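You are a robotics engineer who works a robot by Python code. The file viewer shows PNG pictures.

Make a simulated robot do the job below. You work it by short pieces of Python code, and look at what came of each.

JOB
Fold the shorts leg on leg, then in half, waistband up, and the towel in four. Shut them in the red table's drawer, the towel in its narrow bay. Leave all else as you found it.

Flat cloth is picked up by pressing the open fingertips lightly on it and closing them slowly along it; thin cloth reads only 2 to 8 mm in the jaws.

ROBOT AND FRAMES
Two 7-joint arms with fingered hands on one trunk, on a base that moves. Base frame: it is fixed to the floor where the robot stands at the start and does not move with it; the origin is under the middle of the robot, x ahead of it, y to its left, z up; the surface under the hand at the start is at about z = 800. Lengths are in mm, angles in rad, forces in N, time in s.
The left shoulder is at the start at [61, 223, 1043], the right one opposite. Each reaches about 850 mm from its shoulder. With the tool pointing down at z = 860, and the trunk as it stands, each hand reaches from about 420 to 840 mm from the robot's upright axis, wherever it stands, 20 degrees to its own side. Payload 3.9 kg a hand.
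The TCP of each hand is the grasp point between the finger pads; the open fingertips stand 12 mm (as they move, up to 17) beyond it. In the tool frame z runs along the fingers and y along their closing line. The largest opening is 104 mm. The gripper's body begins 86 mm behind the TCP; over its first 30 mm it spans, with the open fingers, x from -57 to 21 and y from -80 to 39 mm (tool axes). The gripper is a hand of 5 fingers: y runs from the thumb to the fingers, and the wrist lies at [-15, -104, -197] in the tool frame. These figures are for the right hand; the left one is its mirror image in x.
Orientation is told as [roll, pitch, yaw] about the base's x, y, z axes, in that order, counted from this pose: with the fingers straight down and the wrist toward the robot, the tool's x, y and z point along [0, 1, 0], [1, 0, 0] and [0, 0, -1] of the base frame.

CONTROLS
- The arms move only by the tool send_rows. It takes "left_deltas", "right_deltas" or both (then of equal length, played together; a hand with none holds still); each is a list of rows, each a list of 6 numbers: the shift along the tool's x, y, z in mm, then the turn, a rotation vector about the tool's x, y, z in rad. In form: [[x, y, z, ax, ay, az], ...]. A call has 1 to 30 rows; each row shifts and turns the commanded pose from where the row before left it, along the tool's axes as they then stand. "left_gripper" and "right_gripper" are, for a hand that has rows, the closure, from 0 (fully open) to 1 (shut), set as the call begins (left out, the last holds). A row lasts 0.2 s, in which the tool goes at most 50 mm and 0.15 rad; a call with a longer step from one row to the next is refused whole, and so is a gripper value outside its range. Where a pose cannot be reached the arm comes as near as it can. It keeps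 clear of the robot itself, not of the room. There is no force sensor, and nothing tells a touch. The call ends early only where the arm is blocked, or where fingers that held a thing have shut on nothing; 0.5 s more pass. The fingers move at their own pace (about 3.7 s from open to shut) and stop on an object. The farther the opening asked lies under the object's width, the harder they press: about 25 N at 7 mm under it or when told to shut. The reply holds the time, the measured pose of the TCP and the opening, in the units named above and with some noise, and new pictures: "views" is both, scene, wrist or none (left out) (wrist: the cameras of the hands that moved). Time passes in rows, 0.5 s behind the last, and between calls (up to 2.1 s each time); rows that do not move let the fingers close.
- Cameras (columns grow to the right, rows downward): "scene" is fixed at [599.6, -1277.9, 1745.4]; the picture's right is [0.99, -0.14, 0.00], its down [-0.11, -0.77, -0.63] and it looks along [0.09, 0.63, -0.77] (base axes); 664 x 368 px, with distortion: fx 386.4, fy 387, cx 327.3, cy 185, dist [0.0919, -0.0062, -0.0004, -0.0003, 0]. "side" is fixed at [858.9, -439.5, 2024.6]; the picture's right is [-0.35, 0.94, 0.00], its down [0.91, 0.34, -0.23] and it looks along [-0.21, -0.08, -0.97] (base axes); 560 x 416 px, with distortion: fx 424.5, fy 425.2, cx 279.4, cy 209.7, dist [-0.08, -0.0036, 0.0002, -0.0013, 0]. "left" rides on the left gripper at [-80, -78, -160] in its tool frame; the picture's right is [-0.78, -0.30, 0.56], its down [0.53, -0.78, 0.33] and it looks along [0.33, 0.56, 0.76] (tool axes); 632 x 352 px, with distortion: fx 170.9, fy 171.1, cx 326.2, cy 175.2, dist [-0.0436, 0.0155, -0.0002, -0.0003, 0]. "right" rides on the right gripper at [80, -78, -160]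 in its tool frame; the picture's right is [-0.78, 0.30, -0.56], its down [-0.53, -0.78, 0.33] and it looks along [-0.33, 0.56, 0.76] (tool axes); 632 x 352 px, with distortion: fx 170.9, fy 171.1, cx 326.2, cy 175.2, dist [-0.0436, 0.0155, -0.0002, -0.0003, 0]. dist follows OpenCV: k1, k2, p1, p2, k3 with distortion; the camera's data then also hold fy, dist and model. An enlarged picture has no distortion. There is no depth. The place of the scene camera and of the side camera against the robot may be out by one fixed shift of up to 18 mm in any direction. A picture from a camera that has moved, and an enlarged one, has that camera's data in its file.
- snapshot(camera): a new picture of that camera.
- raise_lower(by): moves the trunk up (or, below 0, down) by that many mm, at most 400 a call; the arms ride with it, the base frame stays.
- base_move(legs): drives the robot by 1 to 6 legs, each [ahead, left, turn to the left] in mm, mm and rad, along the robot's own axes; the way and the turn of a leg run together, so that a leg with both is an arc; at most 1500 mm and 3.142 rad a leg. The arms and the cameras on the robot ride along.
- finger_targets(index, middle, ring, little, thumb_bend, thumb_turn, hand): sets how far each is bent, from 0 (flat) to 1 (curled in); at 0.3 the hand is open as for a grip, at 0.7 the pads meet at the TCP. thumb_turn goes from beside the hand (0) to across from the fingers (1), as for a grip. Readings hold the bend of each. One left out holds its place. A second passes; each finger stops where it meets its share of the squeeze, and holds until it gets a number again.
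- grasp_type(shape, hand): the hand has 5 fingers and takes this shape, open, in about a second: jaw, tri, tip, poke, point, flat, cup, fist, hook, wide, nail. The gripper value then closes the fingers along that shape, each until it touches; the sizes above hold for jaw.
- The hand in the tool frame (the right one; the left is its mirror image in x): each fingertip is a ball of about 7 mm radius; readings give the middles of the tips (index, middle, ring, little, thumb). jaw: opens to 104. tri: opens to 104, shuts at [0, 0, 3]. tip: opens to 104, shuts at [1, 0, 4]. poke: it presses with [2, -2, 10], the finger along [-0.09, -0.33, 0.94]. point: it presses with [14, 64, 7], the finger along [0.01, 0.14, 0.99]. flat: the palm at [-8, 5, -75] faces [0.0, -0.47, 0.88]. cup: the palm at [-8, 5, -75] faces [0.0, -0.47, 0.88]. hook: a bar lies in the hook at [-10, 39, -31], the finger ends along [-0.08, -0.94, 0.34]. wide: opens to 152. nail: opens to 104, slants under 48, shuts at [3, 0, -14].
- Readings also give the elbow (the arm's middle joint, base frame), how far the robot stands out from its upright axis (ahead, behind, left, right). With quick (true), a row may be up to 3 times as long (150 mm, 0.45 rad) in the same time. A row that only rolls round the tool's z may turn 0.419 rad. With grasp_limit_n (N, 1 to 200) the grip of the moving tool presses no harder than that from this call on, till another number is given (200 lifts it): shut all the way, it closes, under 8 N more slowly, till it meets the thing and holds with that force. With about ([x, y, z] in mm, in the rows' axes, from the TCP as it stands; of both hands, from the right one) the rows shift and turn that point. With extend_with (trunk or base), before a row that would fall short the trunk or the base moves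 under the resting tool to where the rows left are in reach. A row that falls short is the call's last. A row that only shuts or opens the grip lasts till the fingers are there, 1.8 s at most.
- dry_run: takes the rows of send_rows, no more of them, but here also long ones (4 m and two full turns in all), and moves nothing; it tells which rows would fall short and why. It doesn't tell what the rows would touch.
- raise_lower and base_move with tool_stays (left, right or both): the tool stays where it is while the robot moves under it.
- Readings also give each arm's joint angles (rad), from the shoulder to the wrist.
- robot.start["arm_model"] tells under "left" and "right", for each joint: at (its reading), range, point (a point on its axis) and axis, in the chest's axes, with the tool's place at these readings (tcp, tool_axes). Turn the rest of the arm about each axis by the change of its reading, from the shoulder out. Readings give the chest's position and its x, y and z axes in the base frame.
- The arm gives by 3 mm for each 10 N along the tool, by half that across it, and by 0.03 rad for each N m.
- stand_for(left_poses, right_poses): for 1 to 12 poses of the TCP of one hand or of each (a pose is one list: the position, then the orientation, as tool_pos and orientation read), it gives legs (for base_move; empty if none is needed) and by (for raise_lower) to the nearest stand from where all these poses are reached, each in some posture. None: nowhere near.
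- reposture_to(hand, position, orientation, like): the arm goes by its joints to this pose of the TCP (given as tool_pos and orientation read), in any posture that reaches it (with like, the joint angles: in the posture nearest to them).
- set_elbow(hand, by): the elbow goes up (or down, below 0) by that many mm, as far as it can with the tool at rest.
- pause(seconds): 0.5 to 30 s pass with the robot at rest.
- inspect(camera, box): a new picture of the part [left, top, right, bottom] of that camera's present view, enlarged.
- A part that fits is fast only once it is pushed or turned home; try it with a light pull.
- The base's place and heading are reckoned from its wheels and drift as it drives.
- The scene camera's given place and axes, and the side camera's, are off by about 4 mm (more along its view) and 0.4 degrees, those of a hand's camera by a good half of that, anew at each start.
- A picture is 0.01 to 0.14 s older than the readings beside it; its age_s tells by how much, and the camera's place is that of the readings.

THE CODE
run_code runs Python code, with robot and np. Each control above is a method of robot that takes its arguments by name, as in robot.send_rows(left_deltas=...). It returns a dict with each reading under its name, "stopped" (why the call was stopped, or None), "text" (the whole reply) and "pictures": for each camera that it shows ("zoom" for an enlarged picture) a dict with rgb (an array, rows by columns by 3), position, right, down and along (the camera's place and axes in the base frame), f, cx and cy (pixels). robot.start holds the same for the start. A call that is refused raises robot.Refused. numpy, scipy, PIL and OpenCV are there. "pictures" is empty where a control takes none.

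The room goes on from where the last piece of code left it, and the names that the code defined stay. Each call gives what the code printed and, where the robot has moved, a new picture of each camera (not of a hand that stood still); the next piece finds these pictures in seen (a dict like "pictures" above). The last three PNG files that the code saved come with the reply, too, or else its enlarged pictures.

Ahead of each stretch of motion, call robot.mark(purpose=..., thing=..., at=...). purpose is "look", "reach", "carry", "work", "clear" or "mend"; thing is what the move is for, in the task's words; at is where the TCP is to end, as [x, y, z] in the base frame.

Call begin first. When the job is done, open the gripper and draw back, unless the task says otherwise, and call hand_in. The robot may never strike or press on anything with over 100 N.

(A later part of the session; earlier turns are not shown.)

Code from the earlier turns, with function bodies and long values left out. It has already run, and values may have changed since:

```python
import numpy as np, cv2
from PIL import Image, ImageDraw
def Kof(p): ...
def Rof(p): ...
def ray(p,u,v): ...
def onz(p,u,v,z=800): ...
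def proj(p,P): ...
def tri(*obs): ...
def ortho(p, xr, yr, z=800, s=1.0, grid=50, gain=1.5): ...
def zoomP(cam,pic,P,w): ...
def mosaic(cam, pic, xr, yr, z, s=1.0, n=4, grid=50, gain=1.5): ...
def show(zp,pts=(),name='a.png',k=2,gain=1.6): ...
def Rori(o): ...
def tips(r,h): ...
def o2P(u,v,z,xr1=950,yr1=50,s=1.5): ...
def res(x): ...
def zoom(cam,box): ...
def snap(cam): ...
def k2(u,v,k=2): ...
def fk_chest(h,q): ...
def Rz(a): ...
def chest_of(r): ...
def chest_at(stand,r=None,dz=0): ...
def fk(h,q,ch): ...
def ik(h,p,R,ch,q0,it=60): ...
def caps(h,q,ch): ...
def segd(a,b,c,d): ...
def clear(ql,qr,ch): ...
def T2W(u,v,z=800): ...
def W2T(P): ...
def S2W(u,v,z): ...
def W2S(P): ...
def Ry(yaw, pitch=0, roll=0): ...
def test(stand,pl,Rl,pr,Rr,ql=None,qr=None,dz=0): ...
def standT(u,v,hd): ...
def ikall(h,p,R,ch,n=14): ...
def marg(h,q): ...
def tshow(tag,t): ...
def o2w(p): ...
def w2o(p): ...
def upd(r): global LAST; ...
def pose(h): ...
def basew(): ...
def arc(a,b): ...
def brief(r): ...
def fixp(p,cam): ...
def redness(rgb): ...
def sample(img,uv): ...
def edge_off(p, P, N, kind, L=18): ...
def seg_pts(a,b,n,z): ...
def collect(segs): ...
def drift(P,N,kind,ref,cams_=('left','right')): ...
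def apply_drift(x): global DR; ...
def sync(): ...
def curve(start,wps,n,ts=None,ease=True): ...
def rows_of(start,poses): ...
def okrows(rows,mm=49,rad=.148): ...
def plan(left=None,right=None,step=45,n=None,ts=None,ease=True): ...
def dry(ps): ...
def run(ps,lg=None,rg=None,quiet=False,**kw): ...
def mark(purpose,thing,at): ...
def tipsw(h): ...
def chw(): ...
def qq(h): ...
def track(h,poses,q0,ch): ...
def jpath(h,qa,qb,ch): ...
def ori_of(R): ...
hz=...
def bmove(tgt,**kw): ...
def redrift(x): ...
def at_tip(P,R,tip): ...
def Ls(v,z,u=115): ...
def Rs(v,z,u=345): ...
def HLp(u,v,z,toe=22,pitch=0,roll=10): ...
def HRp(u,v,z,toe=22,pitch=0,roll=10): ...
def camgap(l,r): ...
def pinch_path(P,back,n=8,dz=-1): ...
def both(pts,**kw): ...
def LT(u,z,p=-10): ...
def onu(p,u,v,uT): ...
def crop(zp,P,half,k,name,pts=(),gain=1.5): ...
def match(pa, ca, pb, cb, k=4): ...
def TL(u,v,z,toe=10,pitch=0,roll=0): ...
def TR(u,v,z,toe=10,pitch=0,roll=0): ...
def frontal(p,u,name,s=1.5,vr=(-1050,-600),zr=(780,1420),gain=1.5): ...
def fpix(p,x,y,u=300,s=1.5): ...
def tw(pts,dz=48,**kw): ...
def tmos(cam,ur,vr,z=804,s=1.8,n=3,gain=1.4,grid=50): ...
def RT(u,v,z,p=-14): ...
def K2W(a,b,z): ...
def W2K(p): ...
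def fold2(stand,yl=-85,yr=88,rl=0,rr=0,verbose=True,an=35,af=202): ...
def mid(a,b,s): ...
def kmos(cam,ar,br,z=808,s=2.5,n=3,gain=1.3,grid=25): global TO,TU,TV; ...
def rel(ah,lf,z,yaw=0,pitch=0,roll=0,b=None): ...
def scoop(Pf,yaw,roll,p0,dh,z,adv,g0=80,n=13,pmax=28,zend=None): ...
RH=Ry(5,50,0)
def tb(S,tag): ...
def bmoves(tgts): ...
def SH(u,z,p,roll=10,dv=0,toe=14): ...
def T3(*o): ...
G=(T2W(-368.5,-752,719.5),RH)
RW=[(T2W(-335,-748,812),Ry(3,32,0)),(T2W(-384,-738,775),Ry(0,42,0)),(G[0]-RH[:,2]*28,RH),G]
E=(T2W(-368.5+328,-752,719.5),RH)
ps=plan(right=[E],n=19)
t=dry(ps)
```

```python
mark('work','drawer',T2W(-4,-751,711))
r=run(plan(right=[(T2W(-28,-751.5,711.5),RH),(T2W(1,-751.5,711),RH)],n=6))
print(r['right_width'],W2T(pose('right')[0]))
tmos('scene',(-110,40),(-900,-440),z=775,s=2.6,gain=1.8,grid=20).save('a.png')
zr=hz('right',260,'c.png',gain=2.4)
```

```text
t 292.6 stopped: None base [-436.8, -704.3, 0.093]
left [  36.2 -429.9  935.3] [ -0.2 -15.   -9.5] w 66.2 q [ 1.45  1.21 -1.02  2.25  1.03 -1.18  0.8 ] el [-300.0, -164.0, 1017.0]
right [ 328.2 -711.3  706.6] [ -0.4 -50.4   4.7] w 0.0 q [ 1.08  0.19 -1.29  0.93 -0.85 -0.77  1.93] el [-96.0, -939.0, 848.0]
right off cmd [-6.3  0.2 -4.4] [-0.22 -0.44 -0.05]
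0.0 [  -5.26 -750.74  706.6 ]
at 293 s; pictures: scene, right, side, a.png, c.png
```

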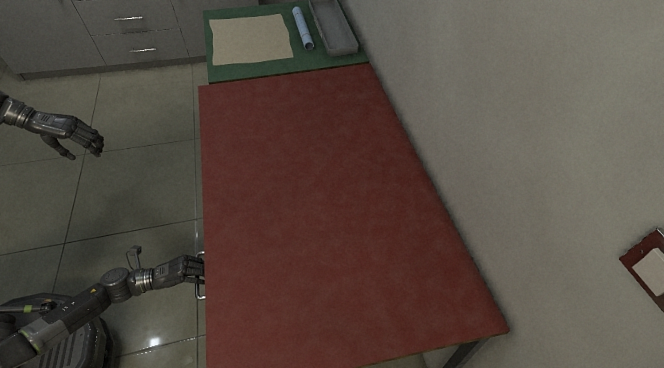

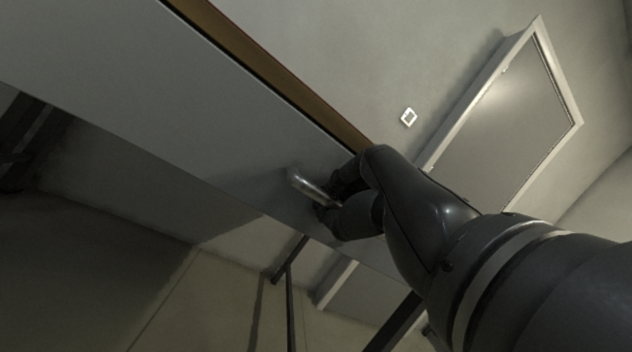

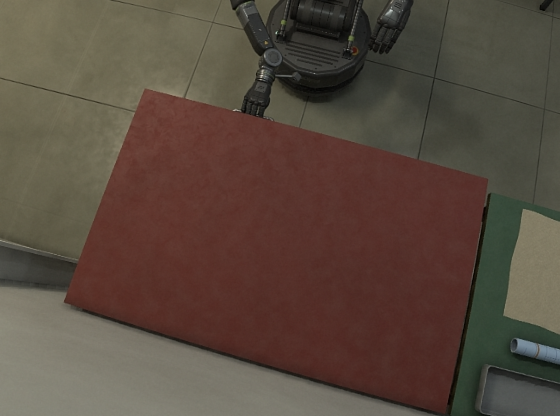

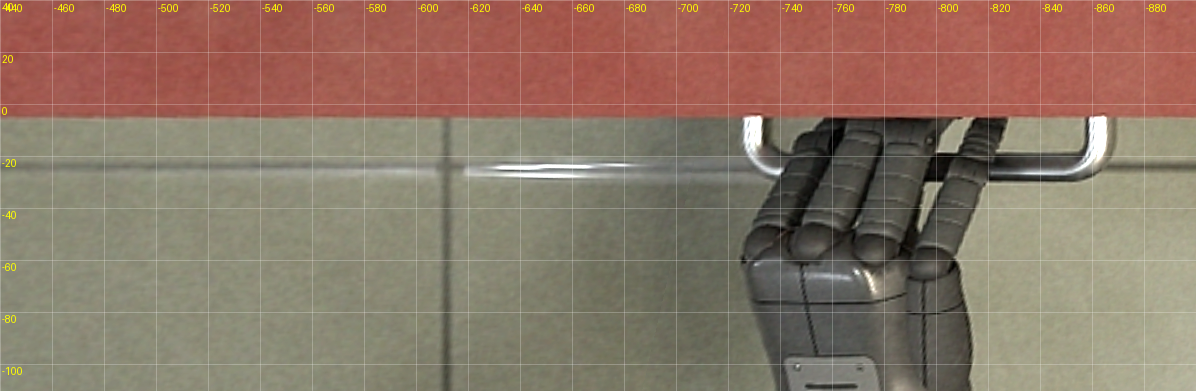

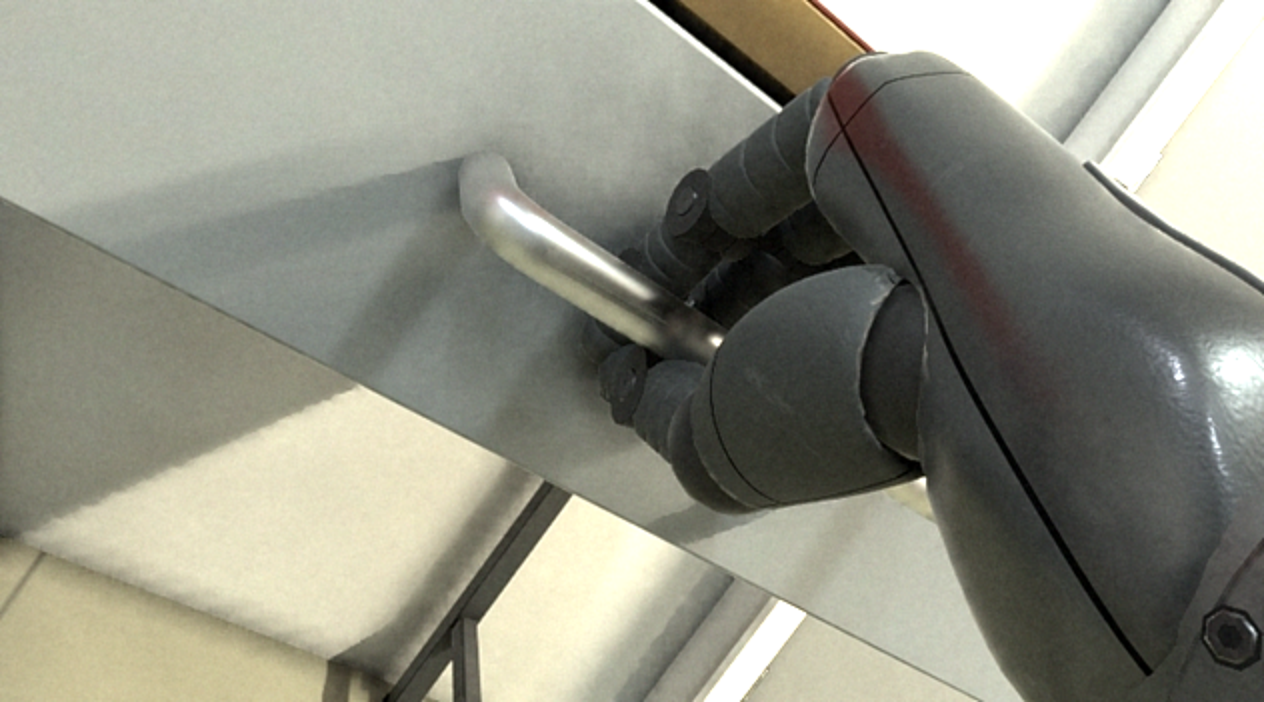

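```python
mark('work','drawer',T2W(0,-751,707))
r=run(plan(right=[(T2W(9.5,-751.5,709.5),RH)],n=3))
print(r['right_width'],W2T(pose('right')[0]))
zs=zoomP('scene',snap('scene'),T2W(-30,-767,725),130); show(zs,[T2W(-31.5,v,725) for v in(-701,-767,-833)],'c.png',gain=1.8)
```

```text
t 293.8 stopped: None base [-437.0, -704.4, 0.093]
left [  34.8 -430.1  936. ] [ -0.2 -15.   -9.6] w 66.2 q [ 1.44  1.21 -1.02  2.25  1.03 -1.17  0.8 ] el [-300.0, -164.0, 1017.0]
right [ 333.2 -711.8  706.3] [ -0.2 -50.5   4.2] w 0.0 q [ 1.09  0.17 -1.29  0.88 -0.86 -0.76  1.96] el [-95.0, -932.0, 850.0]
right off cmd [-9.8 -1.  -3.2] [-0.11 -0.49 -0.43]
0.0 [  -0.31 -751.62  706.3 ]
at 294 s; pictures: scene, right, side, c.png
```

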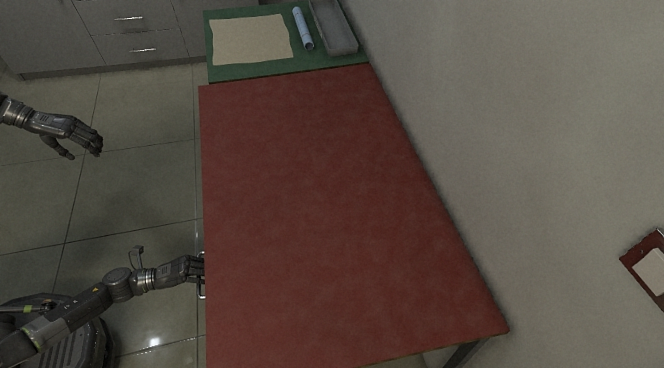

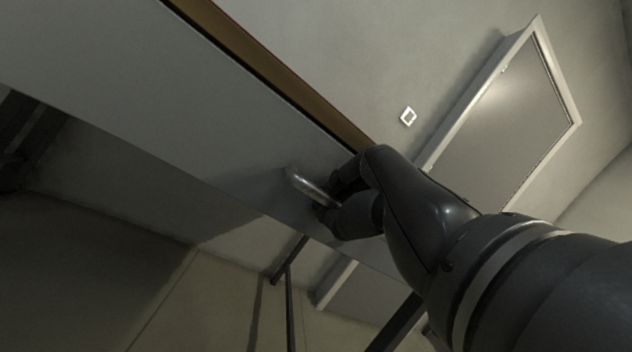

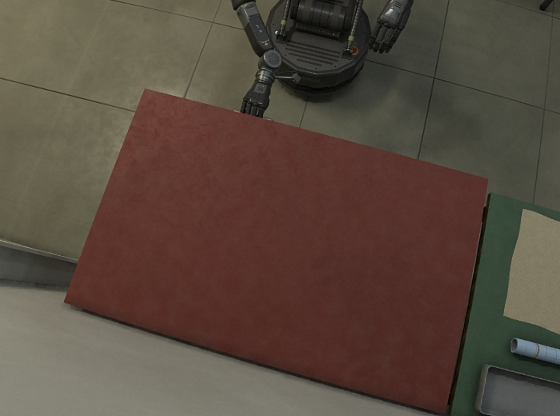

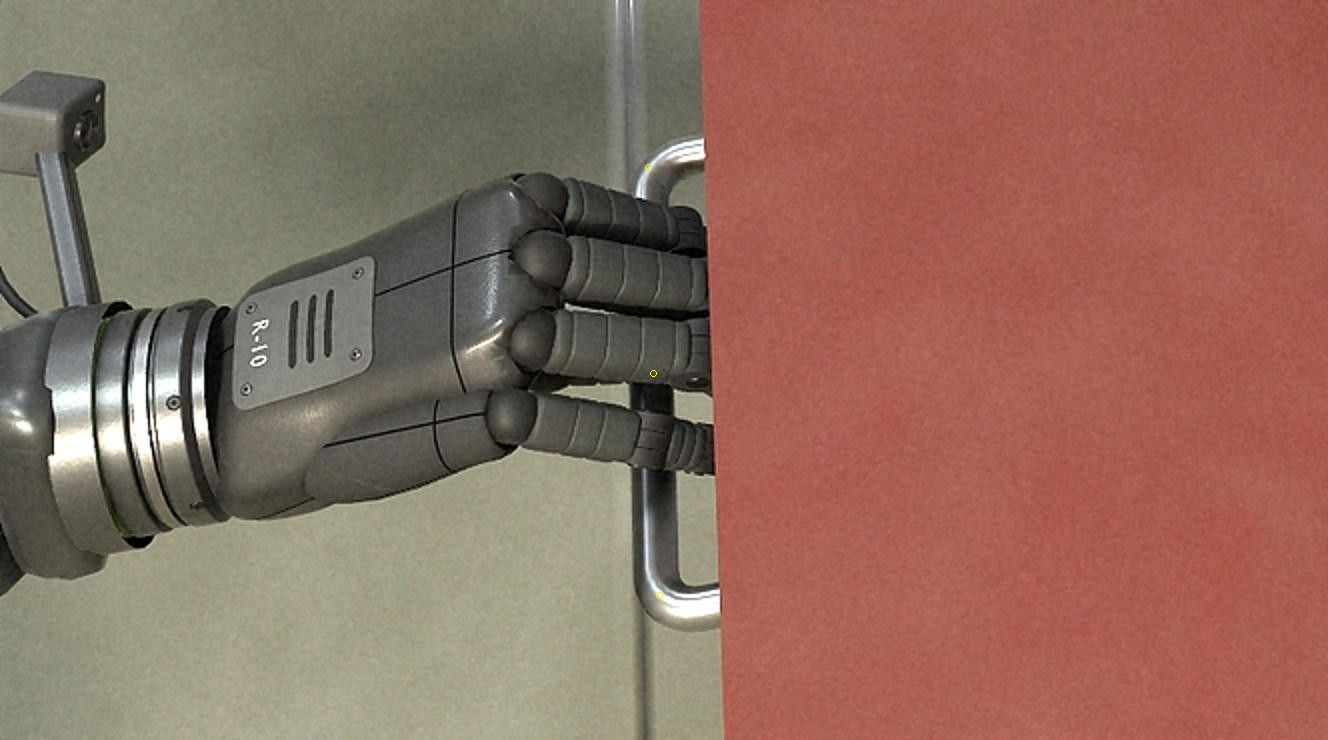

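```python
mark('clear','drawer handle',T2W(-29,-752,720.5))
run(plan(right=[(T2W(-16,-752,715),RH)],n=2,ease=False),quiet=True)
P=T2W(-29,-752,720.5)
r=run(plan(right=[(T2W(-26,-752,719),RH),(P,RH)],ts=[.3,1],n=6,ease=False),rg=.68,quiet=True); print(r['right_width'],W2T(pose('right')[0]))
if r['right_width']>25:
    Rr=rel(510,-215,900,15,18)
    ps=plan(right=[(P-RH[:,2]*50,RH),(T2W(-150,-800,830),Ry(12,36,0)),Rr],n=10); t=dry(ps)
    if 'every row' in t:
        mark('clear','drawer handle',Rr[0]); run(ps,rg=.6)
        zs=zoomP('scene',snap('scene'),T2W(-30,-767,725),130); show(zs,[T2W(-31.5,v,725) for v in(-701,-767,-833)],'c.png',gain=1.8)
        zr=zoomP('right',snap('right'),T2W(0,-767,725),330); show(zr,(),'b.png',gain=2)
        a=robot.start['pictures']['scene']['rgb']; b=snap('scene')['rgb']
        Image.fromarray(np.clip(np.vstack([a,b])*1.5,0,255).astype(np.uint8)).resize((996,1104),Image.BICUBIC).save('a.png')
```

```text
33.8 [ -27.99 -752.89  720.8 ]
10 rows: every row is in reach
right fingertips at the last pose, as now bent (base frame): [[113.0, -858.0, 904.0], [118.0, -874.0, 904.0], [124.0, -889.0, 908.0], [127.0, -905.0, 920.0], [71.0, -880.0, 890.0]]
t 298.9 stopped: None base [-436.8, -704.3, 0.093]
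left [  37.1 -430.6  935.1] [ -0.2 -14.9  -9.5] w 66.2 q [ 1.44  1.21 -1.02  2.24  1.03 -1.17  0.8 ] el [-300.0, -164.0, 1017.0]
right [  93.4 -878.3  900.2] [ -0.1 -18.   20.5] w 40.3 q [ 1.37  1.19 -1.1   2.26  0.83 -1.08  0.9 ] el [-199.0, -1203.0, 1003.0]
right off cmd [ 0.7 -1.   0.2] [-0.11 -0.03  0.15]
at 299 s; pictures: scene, right, side, c.png, b.png, a.png
```

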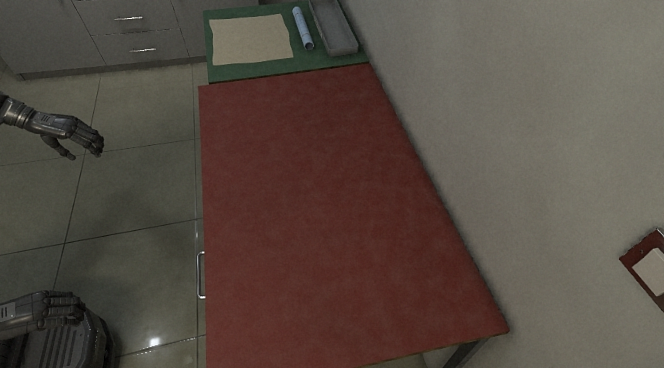

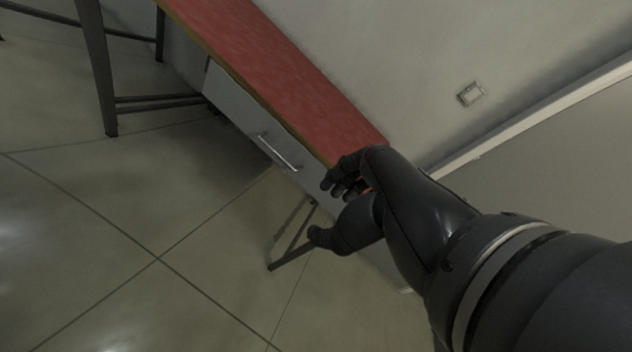

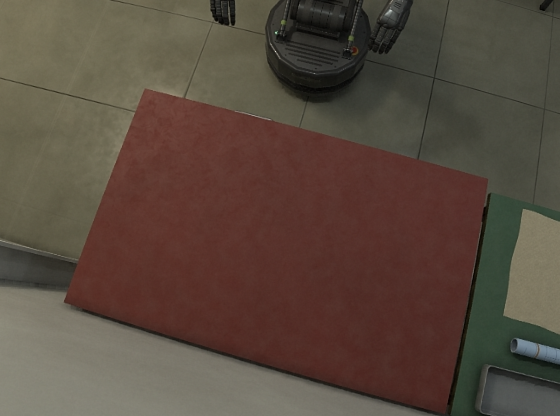

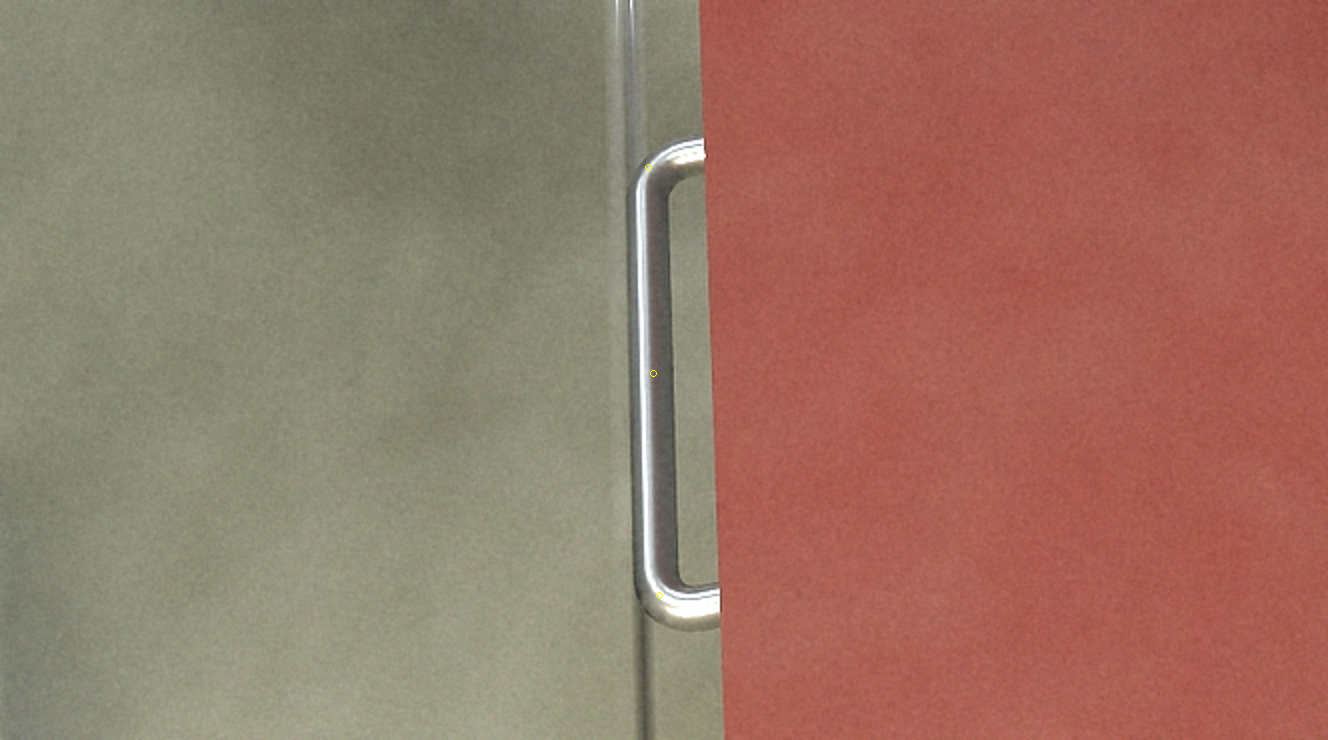

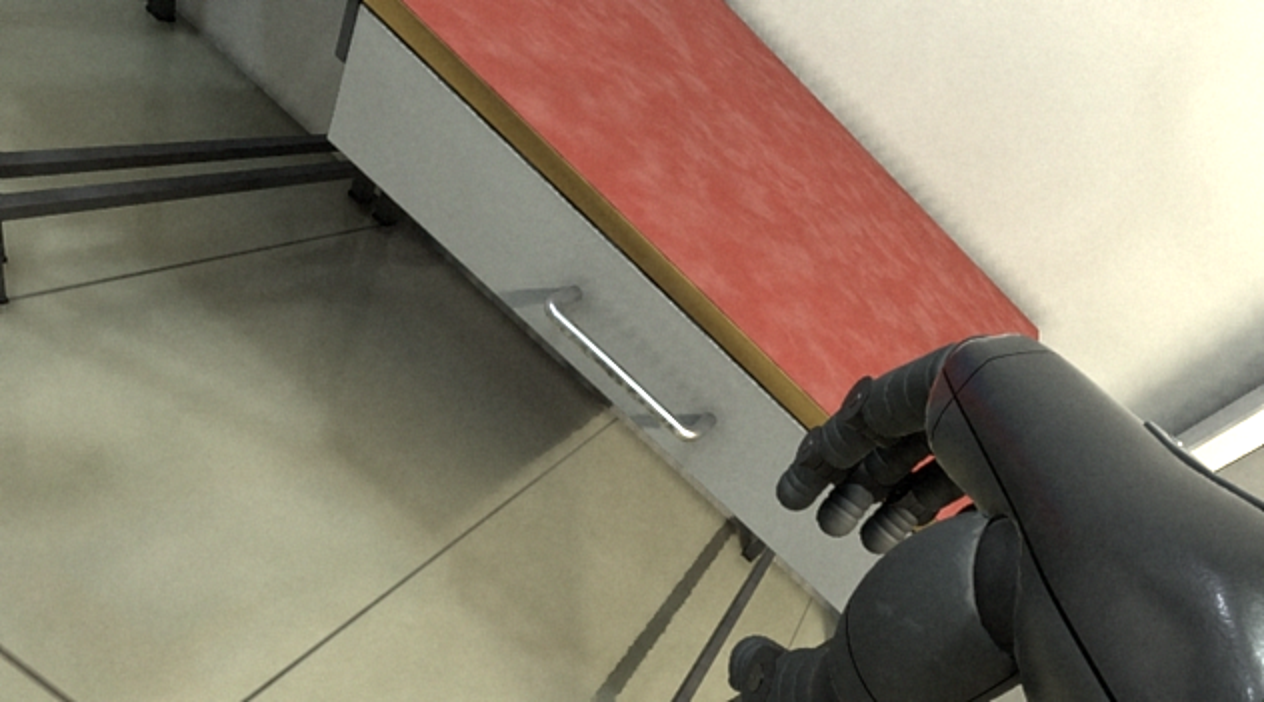

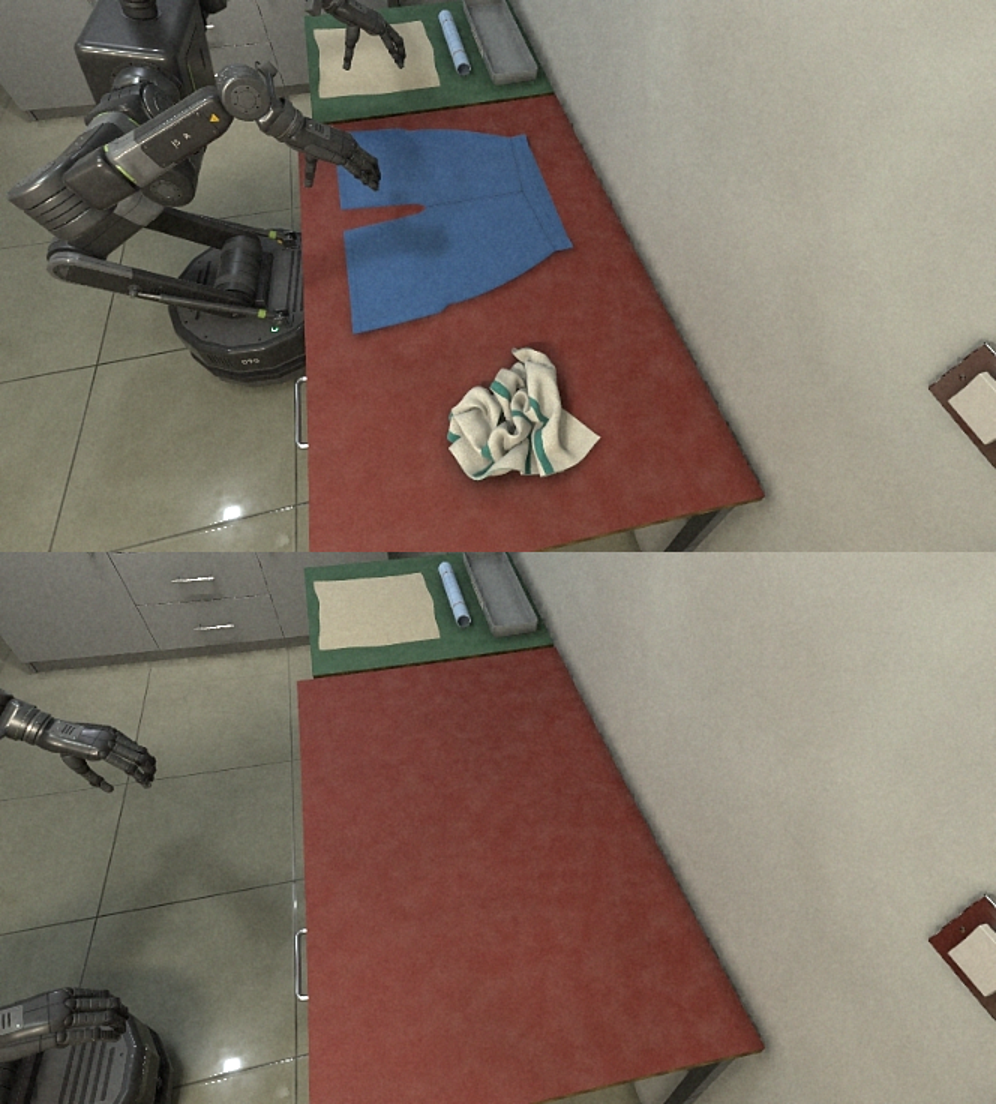

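Request:
hand_in()

```text
Handed in.
```

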